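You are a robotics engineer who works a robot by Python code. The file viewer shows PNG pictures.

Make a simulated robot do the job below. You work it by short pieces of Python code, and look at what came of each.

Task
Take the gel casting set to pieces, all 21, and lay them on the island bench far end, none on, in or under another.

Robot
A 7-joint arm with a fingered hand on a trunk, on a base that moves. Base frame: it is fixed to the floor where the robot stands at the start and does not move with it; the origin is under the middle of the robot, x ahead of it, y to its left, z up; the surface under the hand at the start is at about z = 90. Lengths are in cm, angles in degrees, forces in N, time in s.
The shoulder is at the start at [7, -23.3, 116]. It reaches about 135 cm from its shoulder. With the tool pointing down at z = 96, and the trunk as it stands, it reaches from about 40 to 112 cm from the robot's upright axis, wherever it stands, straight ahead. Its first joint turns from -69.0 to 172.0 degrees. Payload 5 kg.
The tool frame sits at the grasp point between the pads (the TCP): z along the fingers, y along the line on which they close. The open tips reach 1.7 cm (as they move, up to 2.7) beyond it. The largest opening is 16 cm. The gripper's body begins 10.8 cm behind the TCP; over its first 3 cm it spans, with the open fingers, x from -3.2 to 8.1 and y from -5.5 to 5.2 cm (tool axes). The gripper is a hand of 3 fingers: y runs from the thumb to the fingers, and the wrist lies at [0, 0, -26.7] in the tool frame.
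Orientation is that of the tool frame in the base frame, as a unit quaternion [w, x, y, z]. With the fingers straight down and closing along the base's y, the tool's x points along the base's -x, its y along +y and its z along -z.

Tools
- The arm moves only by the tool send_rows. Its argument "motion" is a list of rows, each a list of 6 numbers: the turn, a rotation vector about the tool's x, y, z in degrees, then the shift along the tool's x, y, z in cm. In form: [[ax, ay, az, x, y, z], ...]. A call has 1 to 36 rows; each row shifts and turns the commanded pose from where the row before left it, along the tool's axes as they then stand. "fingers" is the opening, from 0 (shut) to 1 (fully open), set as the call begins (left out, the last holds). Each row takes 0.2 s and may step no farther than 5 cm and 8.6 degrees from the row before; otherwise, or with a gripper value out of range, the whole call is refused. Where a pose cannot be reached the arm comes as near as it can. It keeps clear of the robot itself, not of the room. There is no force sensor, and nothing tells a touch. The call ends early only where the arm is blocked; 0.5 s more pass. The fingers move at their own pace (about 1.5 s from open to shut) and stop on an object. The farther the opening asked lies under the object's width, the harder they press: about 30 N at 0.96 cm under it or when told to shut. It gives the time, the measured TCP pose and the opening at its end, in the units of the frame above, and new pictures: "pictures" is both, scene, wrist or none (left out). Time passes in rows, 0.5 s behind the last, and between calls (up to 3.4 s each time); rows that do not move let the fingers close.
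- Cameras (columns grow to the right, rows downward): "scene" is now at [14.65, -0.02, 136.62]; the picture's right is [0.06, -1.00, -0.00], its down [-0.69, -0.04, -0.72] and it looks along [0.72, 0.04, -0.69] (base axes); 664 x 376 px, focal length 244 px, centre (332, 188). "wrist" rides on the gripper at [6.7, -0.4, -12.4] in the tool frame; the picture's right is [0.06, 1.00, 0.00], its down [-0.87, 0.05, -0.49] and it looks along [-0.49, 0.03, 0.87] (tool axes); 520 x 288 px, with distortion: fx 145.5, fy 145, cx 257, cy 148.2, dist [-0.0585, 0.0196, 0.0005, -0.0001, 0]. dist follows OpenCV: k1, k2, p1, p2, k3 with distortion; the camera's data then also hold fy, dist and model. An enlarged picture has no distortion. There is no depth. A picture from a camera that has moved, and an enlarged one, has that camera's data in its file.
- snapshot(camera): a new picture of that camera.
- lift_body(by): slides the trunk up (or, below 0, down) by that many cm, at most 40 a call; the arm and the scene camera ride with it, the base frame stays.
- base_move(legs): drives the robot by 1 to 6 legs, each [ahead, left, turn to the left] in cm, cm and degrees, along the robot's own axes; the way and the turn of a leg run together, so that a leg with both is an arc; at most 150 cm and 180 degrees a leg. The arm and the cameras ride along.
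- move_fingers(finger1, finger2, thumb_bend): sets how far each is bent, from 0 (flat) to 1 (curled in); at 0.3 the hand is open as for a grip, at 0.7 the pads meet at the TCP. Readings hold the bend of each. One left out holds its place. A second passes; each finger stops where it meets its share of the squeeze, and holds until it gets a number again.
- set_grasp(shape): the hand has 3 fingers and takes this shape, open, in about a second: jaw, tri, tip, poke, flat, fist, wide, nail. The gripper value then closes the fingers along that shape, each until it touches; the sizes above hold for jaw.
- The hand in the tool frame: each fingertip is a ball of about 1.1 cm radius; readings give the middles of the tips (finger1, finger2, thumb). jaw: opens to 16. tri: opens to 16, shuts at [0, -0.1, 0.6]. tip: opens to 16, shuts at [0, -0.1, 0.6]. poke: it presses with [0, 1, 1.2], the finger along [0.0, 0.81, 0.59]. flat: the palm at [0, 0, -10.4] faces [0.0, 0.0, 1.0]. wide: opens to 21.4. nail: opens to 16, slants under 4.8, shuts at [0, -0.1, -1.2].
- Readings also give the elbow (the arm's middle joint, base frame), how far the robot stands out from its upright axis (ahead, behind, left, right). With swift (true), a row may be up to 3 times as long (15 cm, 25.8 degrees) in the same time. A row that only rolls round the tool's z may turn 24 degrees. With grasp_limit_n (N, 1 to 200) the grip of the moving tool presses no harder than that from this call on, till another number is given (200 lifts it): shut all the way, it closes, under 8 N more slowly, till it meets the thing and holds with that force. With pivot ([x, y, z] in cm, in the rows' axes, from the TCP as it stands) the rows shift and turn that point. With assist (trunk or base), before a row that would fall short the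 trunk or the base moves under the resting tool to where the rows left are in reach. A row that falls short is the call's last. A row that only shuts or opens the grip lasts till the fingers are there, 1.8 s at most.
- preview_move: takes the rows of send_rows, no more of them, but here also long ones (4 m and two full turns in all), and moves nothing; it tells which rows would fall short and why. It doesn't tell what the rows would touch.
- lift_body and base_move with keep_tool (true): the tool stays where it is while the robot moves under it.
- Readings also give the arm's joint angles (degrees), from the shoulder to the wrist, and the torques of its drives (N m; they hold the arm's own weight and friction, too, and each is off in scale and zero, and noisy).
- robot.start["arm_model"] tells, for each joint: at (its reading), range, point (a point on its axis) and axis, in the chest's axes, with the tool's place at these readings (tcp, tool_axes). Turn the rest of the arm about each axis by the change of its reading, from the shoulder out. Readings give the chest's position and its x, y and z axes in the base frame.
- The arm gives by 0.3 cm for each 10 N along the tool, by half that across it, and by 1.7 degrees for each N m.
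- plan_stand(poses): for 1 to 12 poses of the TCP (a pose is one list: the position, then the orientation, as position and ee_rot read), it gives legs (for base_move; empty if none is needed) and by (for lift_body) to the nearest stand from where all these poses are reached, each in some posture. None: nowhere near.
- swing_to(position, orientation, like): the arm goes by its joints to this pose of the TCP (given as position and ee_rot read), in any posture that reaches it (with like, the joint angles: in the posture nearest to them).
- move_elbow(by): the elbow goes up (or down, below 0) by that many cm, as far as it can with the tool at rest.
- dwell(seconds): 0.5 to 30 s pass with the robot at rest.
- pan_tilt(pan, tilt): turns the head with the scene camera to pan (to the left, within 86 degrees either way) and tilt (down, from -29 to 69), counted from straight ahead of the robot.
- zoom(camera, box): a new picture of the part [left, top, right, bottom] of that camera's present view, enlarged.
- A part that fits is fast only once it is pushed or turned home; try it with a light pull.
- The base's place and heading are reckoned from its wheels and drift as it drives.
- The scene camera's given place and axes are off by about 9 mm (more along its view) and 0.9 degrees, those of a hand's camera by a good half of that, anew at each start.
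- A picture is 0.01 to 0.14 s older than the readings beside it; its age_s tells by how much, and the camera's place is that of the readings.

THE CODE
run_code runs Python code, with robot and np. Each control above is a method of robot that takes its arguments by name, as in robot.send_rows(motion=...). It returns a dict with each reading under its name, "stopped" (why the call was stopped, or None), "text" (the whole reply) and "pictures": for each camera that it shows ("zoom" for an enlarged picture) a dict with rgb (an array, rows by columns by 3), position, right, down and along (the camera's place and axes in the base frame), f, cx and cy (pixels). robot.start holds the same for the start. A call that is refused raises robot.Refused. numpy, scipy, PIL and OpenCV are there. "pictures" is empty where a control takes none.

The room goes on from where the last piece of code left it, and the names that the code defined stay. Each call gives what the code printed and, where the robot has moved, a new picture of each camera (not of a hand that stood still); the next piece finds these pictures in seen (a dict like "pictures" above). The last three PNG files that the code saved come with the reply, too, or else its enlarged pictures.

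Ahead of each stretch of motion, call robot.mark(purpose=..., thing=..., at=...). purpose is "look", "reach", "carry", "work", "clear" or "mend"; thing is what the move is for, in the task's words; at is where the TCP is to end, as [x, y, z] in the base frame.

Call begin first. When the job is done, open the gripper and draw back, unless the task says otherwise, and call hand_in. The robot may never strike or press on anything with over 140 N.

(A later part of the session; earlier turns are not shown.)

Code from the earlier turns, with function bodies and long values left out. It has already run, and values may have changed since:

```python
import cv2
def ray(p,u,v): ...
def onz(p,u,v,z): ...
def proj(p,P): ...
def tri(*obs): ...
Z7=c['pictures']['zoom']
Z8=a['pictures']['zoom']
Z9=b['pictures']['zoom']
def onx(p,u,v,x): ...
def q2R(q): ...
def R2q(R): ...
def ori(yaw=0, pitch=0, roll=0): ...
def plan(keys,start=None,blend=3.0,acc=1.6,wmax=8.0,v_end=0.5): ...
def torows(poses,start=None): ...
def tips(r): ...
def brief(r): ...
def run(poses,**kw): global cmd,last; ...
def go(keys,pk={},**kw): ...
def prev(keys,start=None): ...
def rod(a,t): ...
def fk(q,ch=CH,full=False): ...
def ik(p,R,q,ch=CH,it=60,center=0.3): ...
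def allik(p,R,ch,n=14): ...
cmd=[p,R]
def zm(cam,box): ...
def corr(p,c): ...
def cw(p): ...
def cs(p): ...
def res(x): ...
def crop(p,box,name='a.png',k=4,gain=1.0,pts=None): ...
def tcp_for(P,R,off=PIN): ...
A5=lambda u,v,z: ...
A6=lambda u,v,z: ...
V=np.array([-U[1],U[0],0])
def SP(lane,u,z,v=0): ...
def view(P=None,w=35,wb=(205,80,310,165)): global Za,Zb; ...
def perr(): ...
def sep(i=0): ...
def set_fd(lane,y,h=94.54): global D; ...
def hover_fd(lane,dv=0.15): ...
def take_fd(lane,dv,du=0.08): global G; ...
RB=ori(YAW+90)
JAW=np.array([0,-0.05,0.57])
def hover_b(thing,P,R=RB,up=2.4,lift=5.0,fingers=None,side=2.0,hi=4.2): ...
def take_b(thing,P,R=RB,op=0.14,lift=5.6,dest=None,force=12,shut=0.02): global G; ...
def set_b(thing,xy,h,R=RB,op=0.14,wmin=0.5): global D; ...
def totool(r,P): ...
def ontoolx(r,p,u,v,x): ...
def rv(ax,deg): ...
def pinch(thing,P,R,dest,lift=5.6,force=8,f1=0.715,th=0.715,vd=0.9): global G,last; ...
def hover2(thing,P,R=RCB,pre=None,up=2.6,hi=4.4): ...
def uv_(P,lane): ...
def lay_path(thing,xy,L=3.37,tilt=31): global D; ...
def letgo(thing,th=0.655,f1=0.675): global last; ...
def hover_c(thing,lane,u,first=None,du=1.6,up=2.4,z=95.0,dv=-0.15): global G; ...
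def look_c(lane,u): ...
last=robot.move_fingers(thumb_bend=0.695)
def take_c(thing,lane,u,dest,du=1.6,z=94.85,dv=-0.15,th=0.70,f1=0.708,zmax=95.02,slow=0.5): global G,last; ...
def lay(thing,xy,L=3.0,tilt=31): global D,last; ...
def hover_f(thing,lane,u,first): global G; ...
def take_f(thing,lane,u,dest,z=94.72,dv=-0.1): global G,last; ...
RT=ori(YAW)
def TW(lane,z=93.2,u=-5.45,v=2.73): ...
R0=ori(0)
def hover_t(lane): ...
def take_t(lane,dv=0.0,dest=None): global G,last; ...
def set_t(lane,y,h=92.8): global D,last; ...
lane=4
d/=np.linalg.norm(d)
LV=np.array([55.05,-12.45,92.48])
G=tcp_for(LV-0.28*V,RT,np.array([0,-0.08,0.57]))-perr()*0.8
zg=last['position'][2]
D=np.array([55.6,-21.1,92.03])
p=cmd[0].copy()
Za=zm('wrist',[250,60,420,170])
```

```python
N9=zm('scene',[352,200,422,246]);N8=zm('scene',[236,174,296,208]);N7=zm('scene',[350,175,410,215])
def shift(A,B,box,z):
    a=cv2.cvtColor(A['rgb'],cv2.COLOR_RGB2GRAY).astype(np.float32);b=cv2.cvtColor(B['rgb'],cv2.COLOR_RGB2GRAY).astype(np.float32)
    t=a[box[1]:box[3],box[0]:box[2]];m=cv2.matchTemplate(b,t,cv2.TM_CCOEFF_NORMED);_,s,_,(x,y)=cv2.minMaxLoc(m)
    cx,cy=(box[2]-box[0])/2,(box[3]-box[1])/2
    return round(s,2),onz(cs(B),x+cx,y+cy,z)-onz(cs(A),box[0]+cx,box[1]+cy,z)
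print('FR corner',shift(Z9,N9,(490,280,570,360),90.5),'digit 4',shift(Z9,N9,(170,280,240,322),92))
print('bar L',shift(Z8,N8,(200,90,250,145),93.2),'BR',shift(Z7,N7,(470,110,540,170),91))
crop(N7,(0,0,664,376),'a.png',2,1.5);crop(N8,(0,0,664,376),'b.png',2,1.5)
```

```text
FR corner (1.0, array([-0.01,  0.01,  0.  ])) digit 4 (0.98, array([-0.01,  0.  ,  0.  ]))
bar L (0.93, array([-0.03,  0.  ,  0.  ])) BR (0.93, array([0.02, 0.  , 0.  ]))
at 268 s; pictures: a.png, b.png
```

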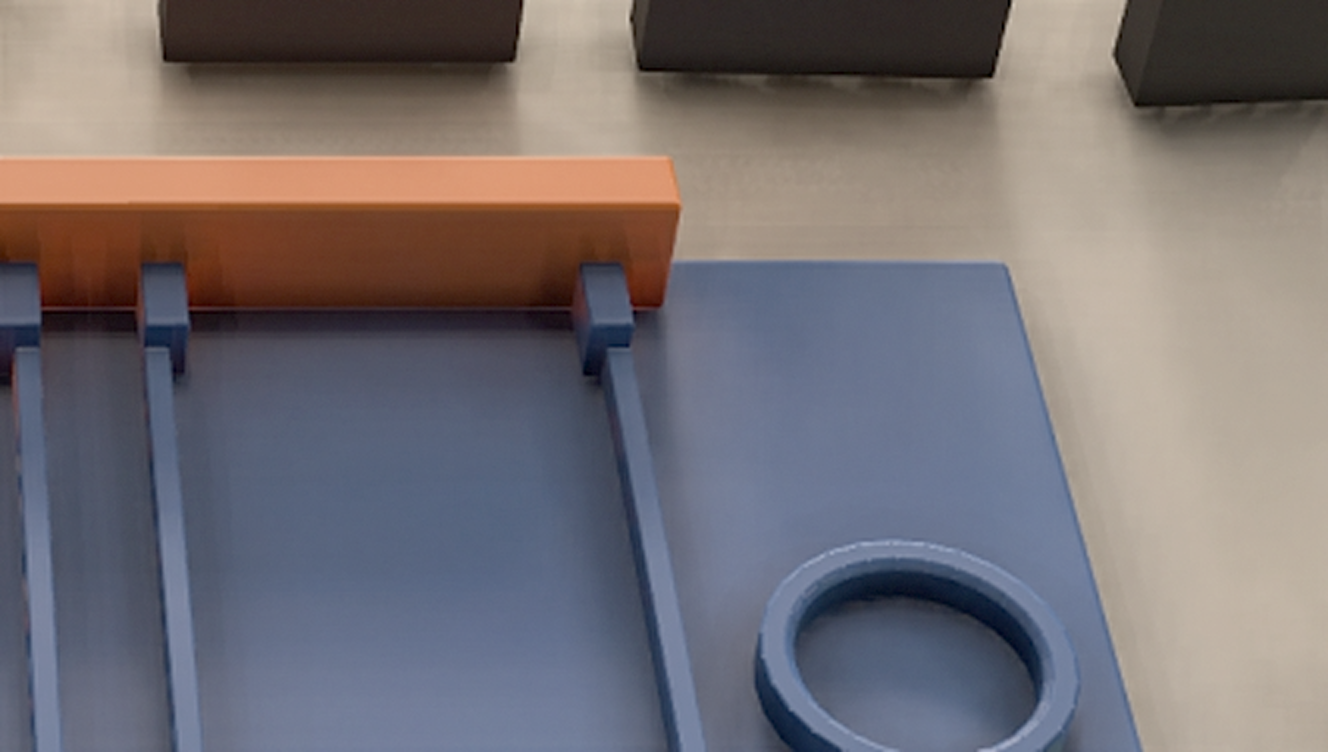

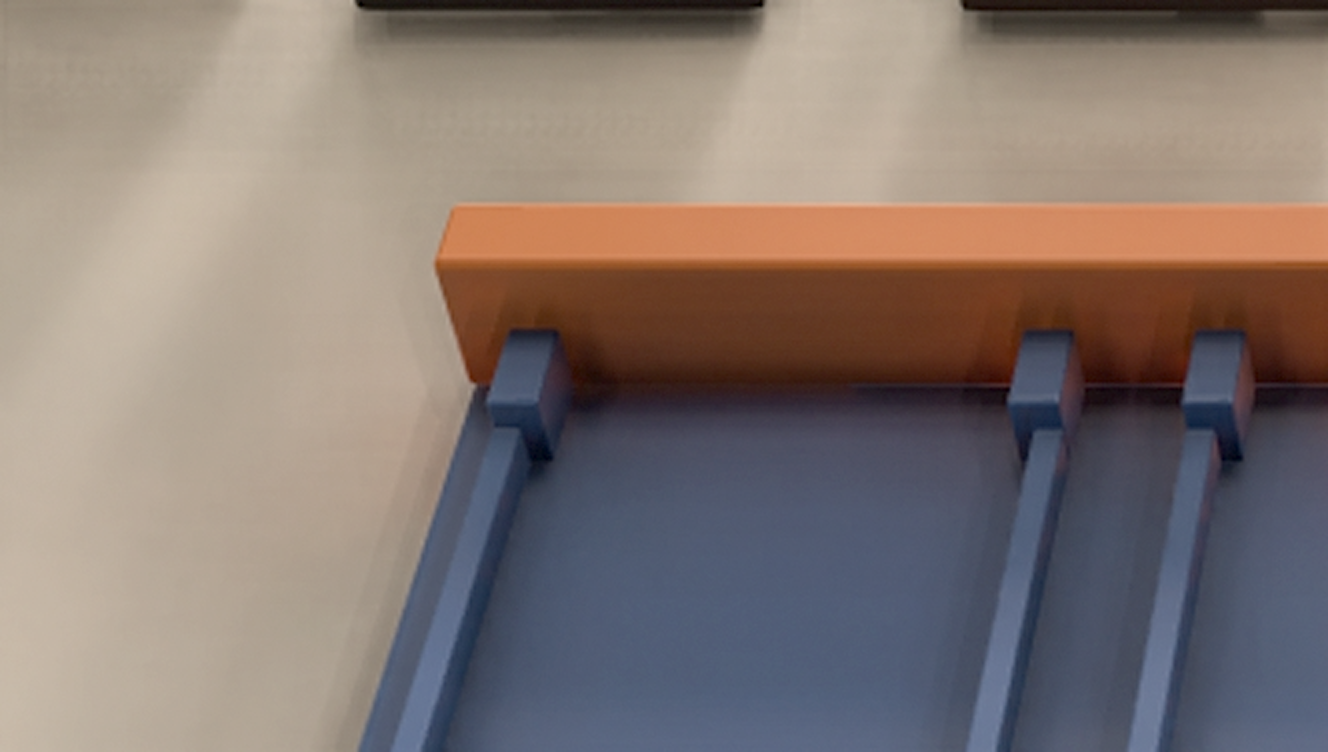

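```python
PB=SP(4,1.22,92.5,0.0);G=tcp_for(PB,RB,JAW);print(PB)
robot.mark(purpose='reach',thing='orange bar of the casting stand',at=G.tolist())
go([(G+[0,-1,6],RB,3,2),(G+[0,0,3.0],RB,2)],fingers=0.14)
view(PB,w=30);print([uv_(t,4) for t in tips(last)],proj(cw(Za),[SP(4,1.22,93.2,v) for v in(-3,0,3)]))
```

```text
[62.17 -5.93 92.5 ]
t 271.8 pos [62.3, -6.15, 96.16] err [ 0.18 -0.21  0.09] aerr [0.15 0.33 0.14] w 2.22 bend [0.65, 0.65, 0.65] stop None
   tips [[1.53, 2.21, 0.64], [-1.49, 2.11, 0.61], [0.06, -2.35, 0.56]] J [131.2, 24.4, -121.3, 121.7, -60.1, 25.3, 0.4]
[array([-0.87, -1.76, 95.53]), array([-0.78,  1.26, 95.57]), array([ 3.69, -0.28, 95.59])] [[264.13  89.36]
 [257.95 176.09]
 [252.78 248.7 ]]
at 272 s; pictures: scene, wrist, 352_zoom.png, 353_zoom.png
```

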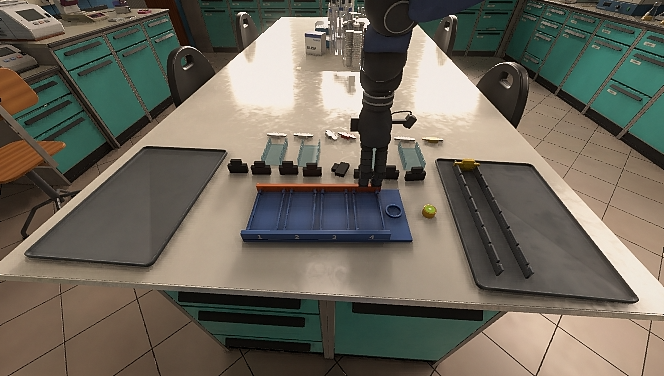

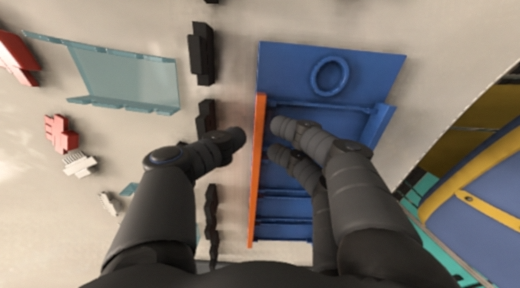

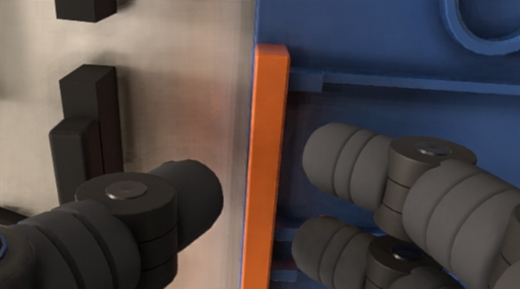

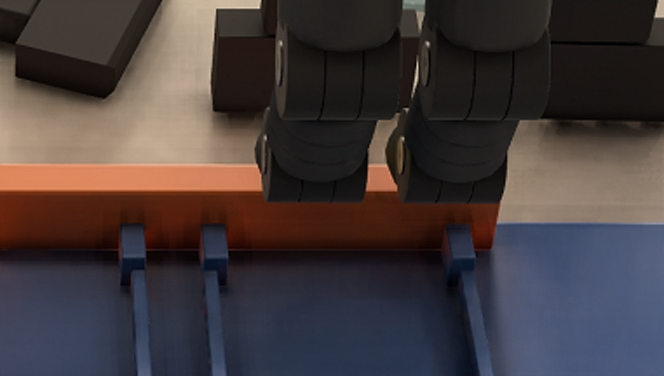

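```python
G=tcp_for(SP(4,1.12,92.5,0.0),RB,JAW)-perr()*0.8
go([(G+[0,0,1],RB,0.9,0),(G,RB,0.5)],grasp_limit_n=15)
run([(G,RB)]*2,fingers=0.0);print([uv_(t,4) for t in tips(last)],last['joint torques'])
B0=zm('scene',[345,172,425,248])
robot.mark(purpose='work',thing='orange bar of the casting stand (light pull)',at=(G+[0,0,0.7]).tolist())
go([(G+[0,0,0.7],RB,0.25)]);print([uv_(t,4) for t in tips(last)],last['joint torques'])
B1=zm('scene',[345,172,425,248])
```

```text
t 273.3 pos [61.82, -5.87, 93.13] err [-0.05 -0.1   0.13] aerr [0.24 0.25 0.14] w 2.22 bend [0.65, 0.65, 0.65] stop None
   tips [[1.53, 2.21, 0.64], [-1.49, 2.11, 0.61], [0.06, -2.35, 0.56]] J [128.6, 24.1, -121.8, 122.5, -59.4, 22.1, 1.3]
t 274.8 pos [61.82, -5.87, 93.11] err [-0.05 -0.1   0.11] aerr [ 0.24  0.25 -0.02] w 0.72 bend [0.69, 0.69, 0.68] stop None
   tips [[1.49, 1.15, 0.58], [-1.59, 1.26, 0.6], [0.0, -1.61, 0.47]] J [128.6, 24.1, -121.8, 122.5, -59.4, 22.1, 1.3]
[array([-0.28, -1.4 , 92.53]), array([-0.39,  1.68, 92.52]), array([ 2.48,  0.08, 92.63])] [30.46, -1.19, 20.16, -10.42, 0.03, 1.07, -0.89]
t 275.7 pos [61.78, -5.88, 93.5] err [-0.09 -0.11 -0.2 ] aerr [ 0.15  0.33 -0.02] w 0.69 bend [0.69, 0.69, 0.68] stop None
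   tips [[1.49, 1.15, 0.58], [-1.59, 1.26, 0.6], [0.0, -1.61, 0.47]] J [129.0, 24.2, -121.5, 122.5, -59.7, 22.6, 1.3]
[array([-0.32, -1.41, 92.92]), array([-0.43,  1.67, 92.91]), array([ 2.44,  0.08, 93.02])] [32.89, 0.53, 22.45, -13.39, -0.09, 0.78, -0.9]
at 276 s; pictures: scene, wrist, 357_zoom.png, 359_zoom.png
```

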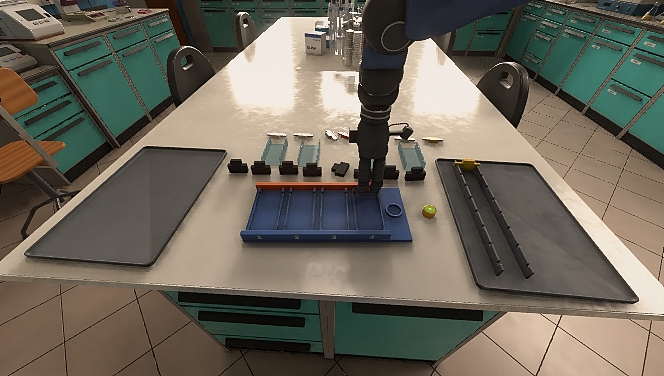

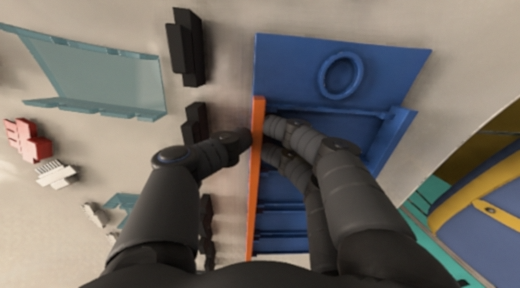

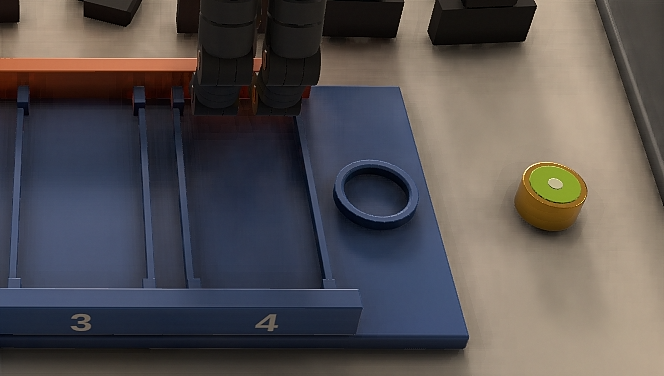

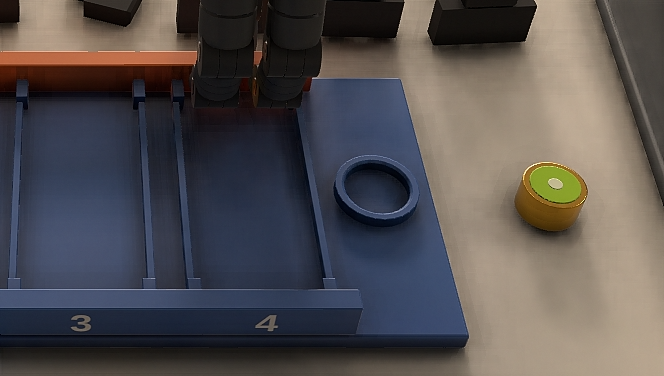

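```python
go([(G+[0,0,0.02],RB,0.3)])
robot.mark(purpose='clear',thing='casting stand',at=[58,-30,116])
run([(cmd[0].copy(),RB)],fingers=0.15)
go([(G+[0,0,7],RB,2,0)],pk=dict(v_end=1.5))
ks=[(np.array([60,-14,110.]),RB,3.5,4),(np.array([60,-30,116.]),RB,4)]
x=prev(ks)
if 'every row' in x['text']: go(ks,fingers=1.0)
F1=zm('scene',[220,120,345,190]);F2=zm('scene',[325,120,450,190]);F3=zm('scene',[225,120,490,260])
```

```text
t 276.6 pos [62.06, -5.81, 93.07] err [ 0.19 -0.04  0.05] aerr [ 0.15  0.33 -0.02] w 0.69 bend [0.69, 0.69, 0.68] stop None
   tips [[1.49, 1.15, 0.58], [-1.43, 1.16, 0.6], [-0.06, -1.62, 0.54]] J [128.5, 24.1, -121.6, 122.4, -59.6, 22.1, 1.3]
t 277.8 pos [62.03, -5.81, 93.08] err [ 0.16 -0.04  0.06] aerr [0.24 0.25 0.14] w 2.26 bend [0.64, 0.64, 0.64] stop None
   tips [[1.46, 2.29, 0.71], [-1.52, 2.22, 0.65], [0.1, -2.33, 0.52]] J [128.5, 24.2, -121.6, 122.5, -59.6, 22.1, 1.2]
t 279.1 pos [62.01, -5.81, 100.16] err [ 0.14 -0.04  0.16] aerr [-0.    0.16  0.06] w 2.26 bend [0.64, 0.64, 0.64] stop None
   tips [[1.46, 2.29, 0.71], [-1.52, 2.22, 0.65], [0.1, -2.33, 0.52]] J [133.7, 24.8, -119.3, 121.0, -62.2, 28.9, -0.1]
10 rows
every row is in reach
fingertips at the last pose, as now bent (base frame): [[58.0, -31.7, 115.4], [57.8, -28.7, 115.5], [62.5, -29.9, 115.6]]
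t 281.5 pos [60.12, -30.12, 115.99] err [ 0.12 -0.12 -0.01] aerr [0.07 0.25 0.06] w 15.9 bend [0.3, 0.3, 0.3] stop None
   tips [[1.49, 9.13, 0.6], [-1.42, 8.94, 0.63], [0.05, -9.15, 0.5]] J [154.5, 43.2, -130.6, 118.2, -79.0, 42.0, -30.8]
at 281 s; pictures: scene, wrist, 366_zoom.png, 367_zoom.png, 368_zoom.png
```

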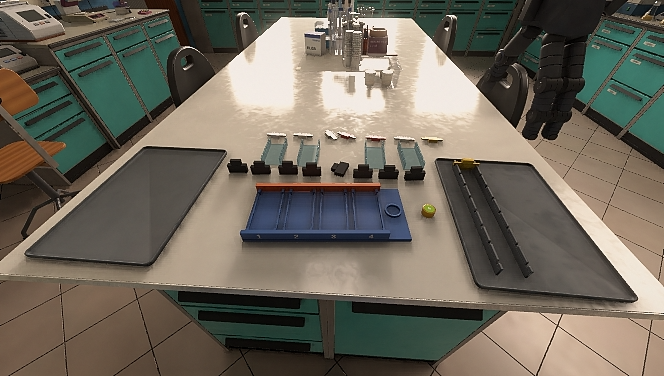

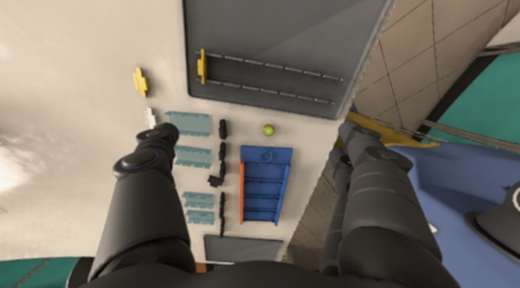

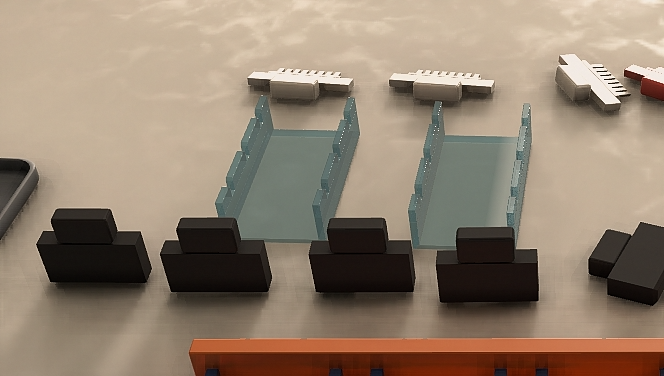

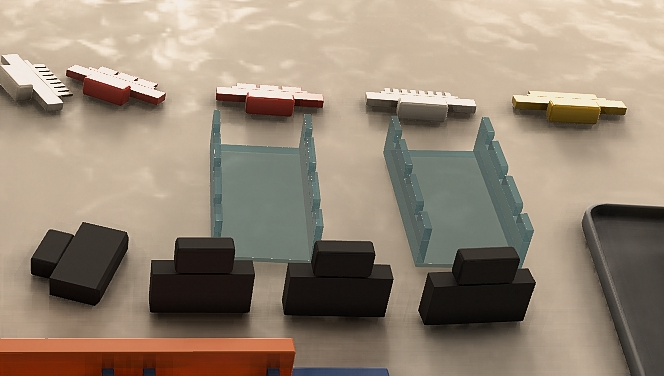

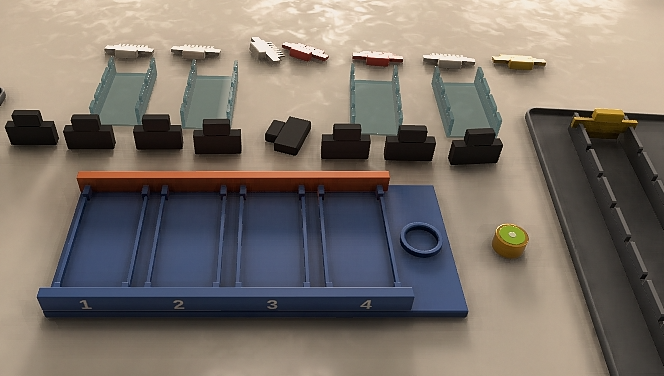

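Request:
hand_in()

```text
Handed in.
```

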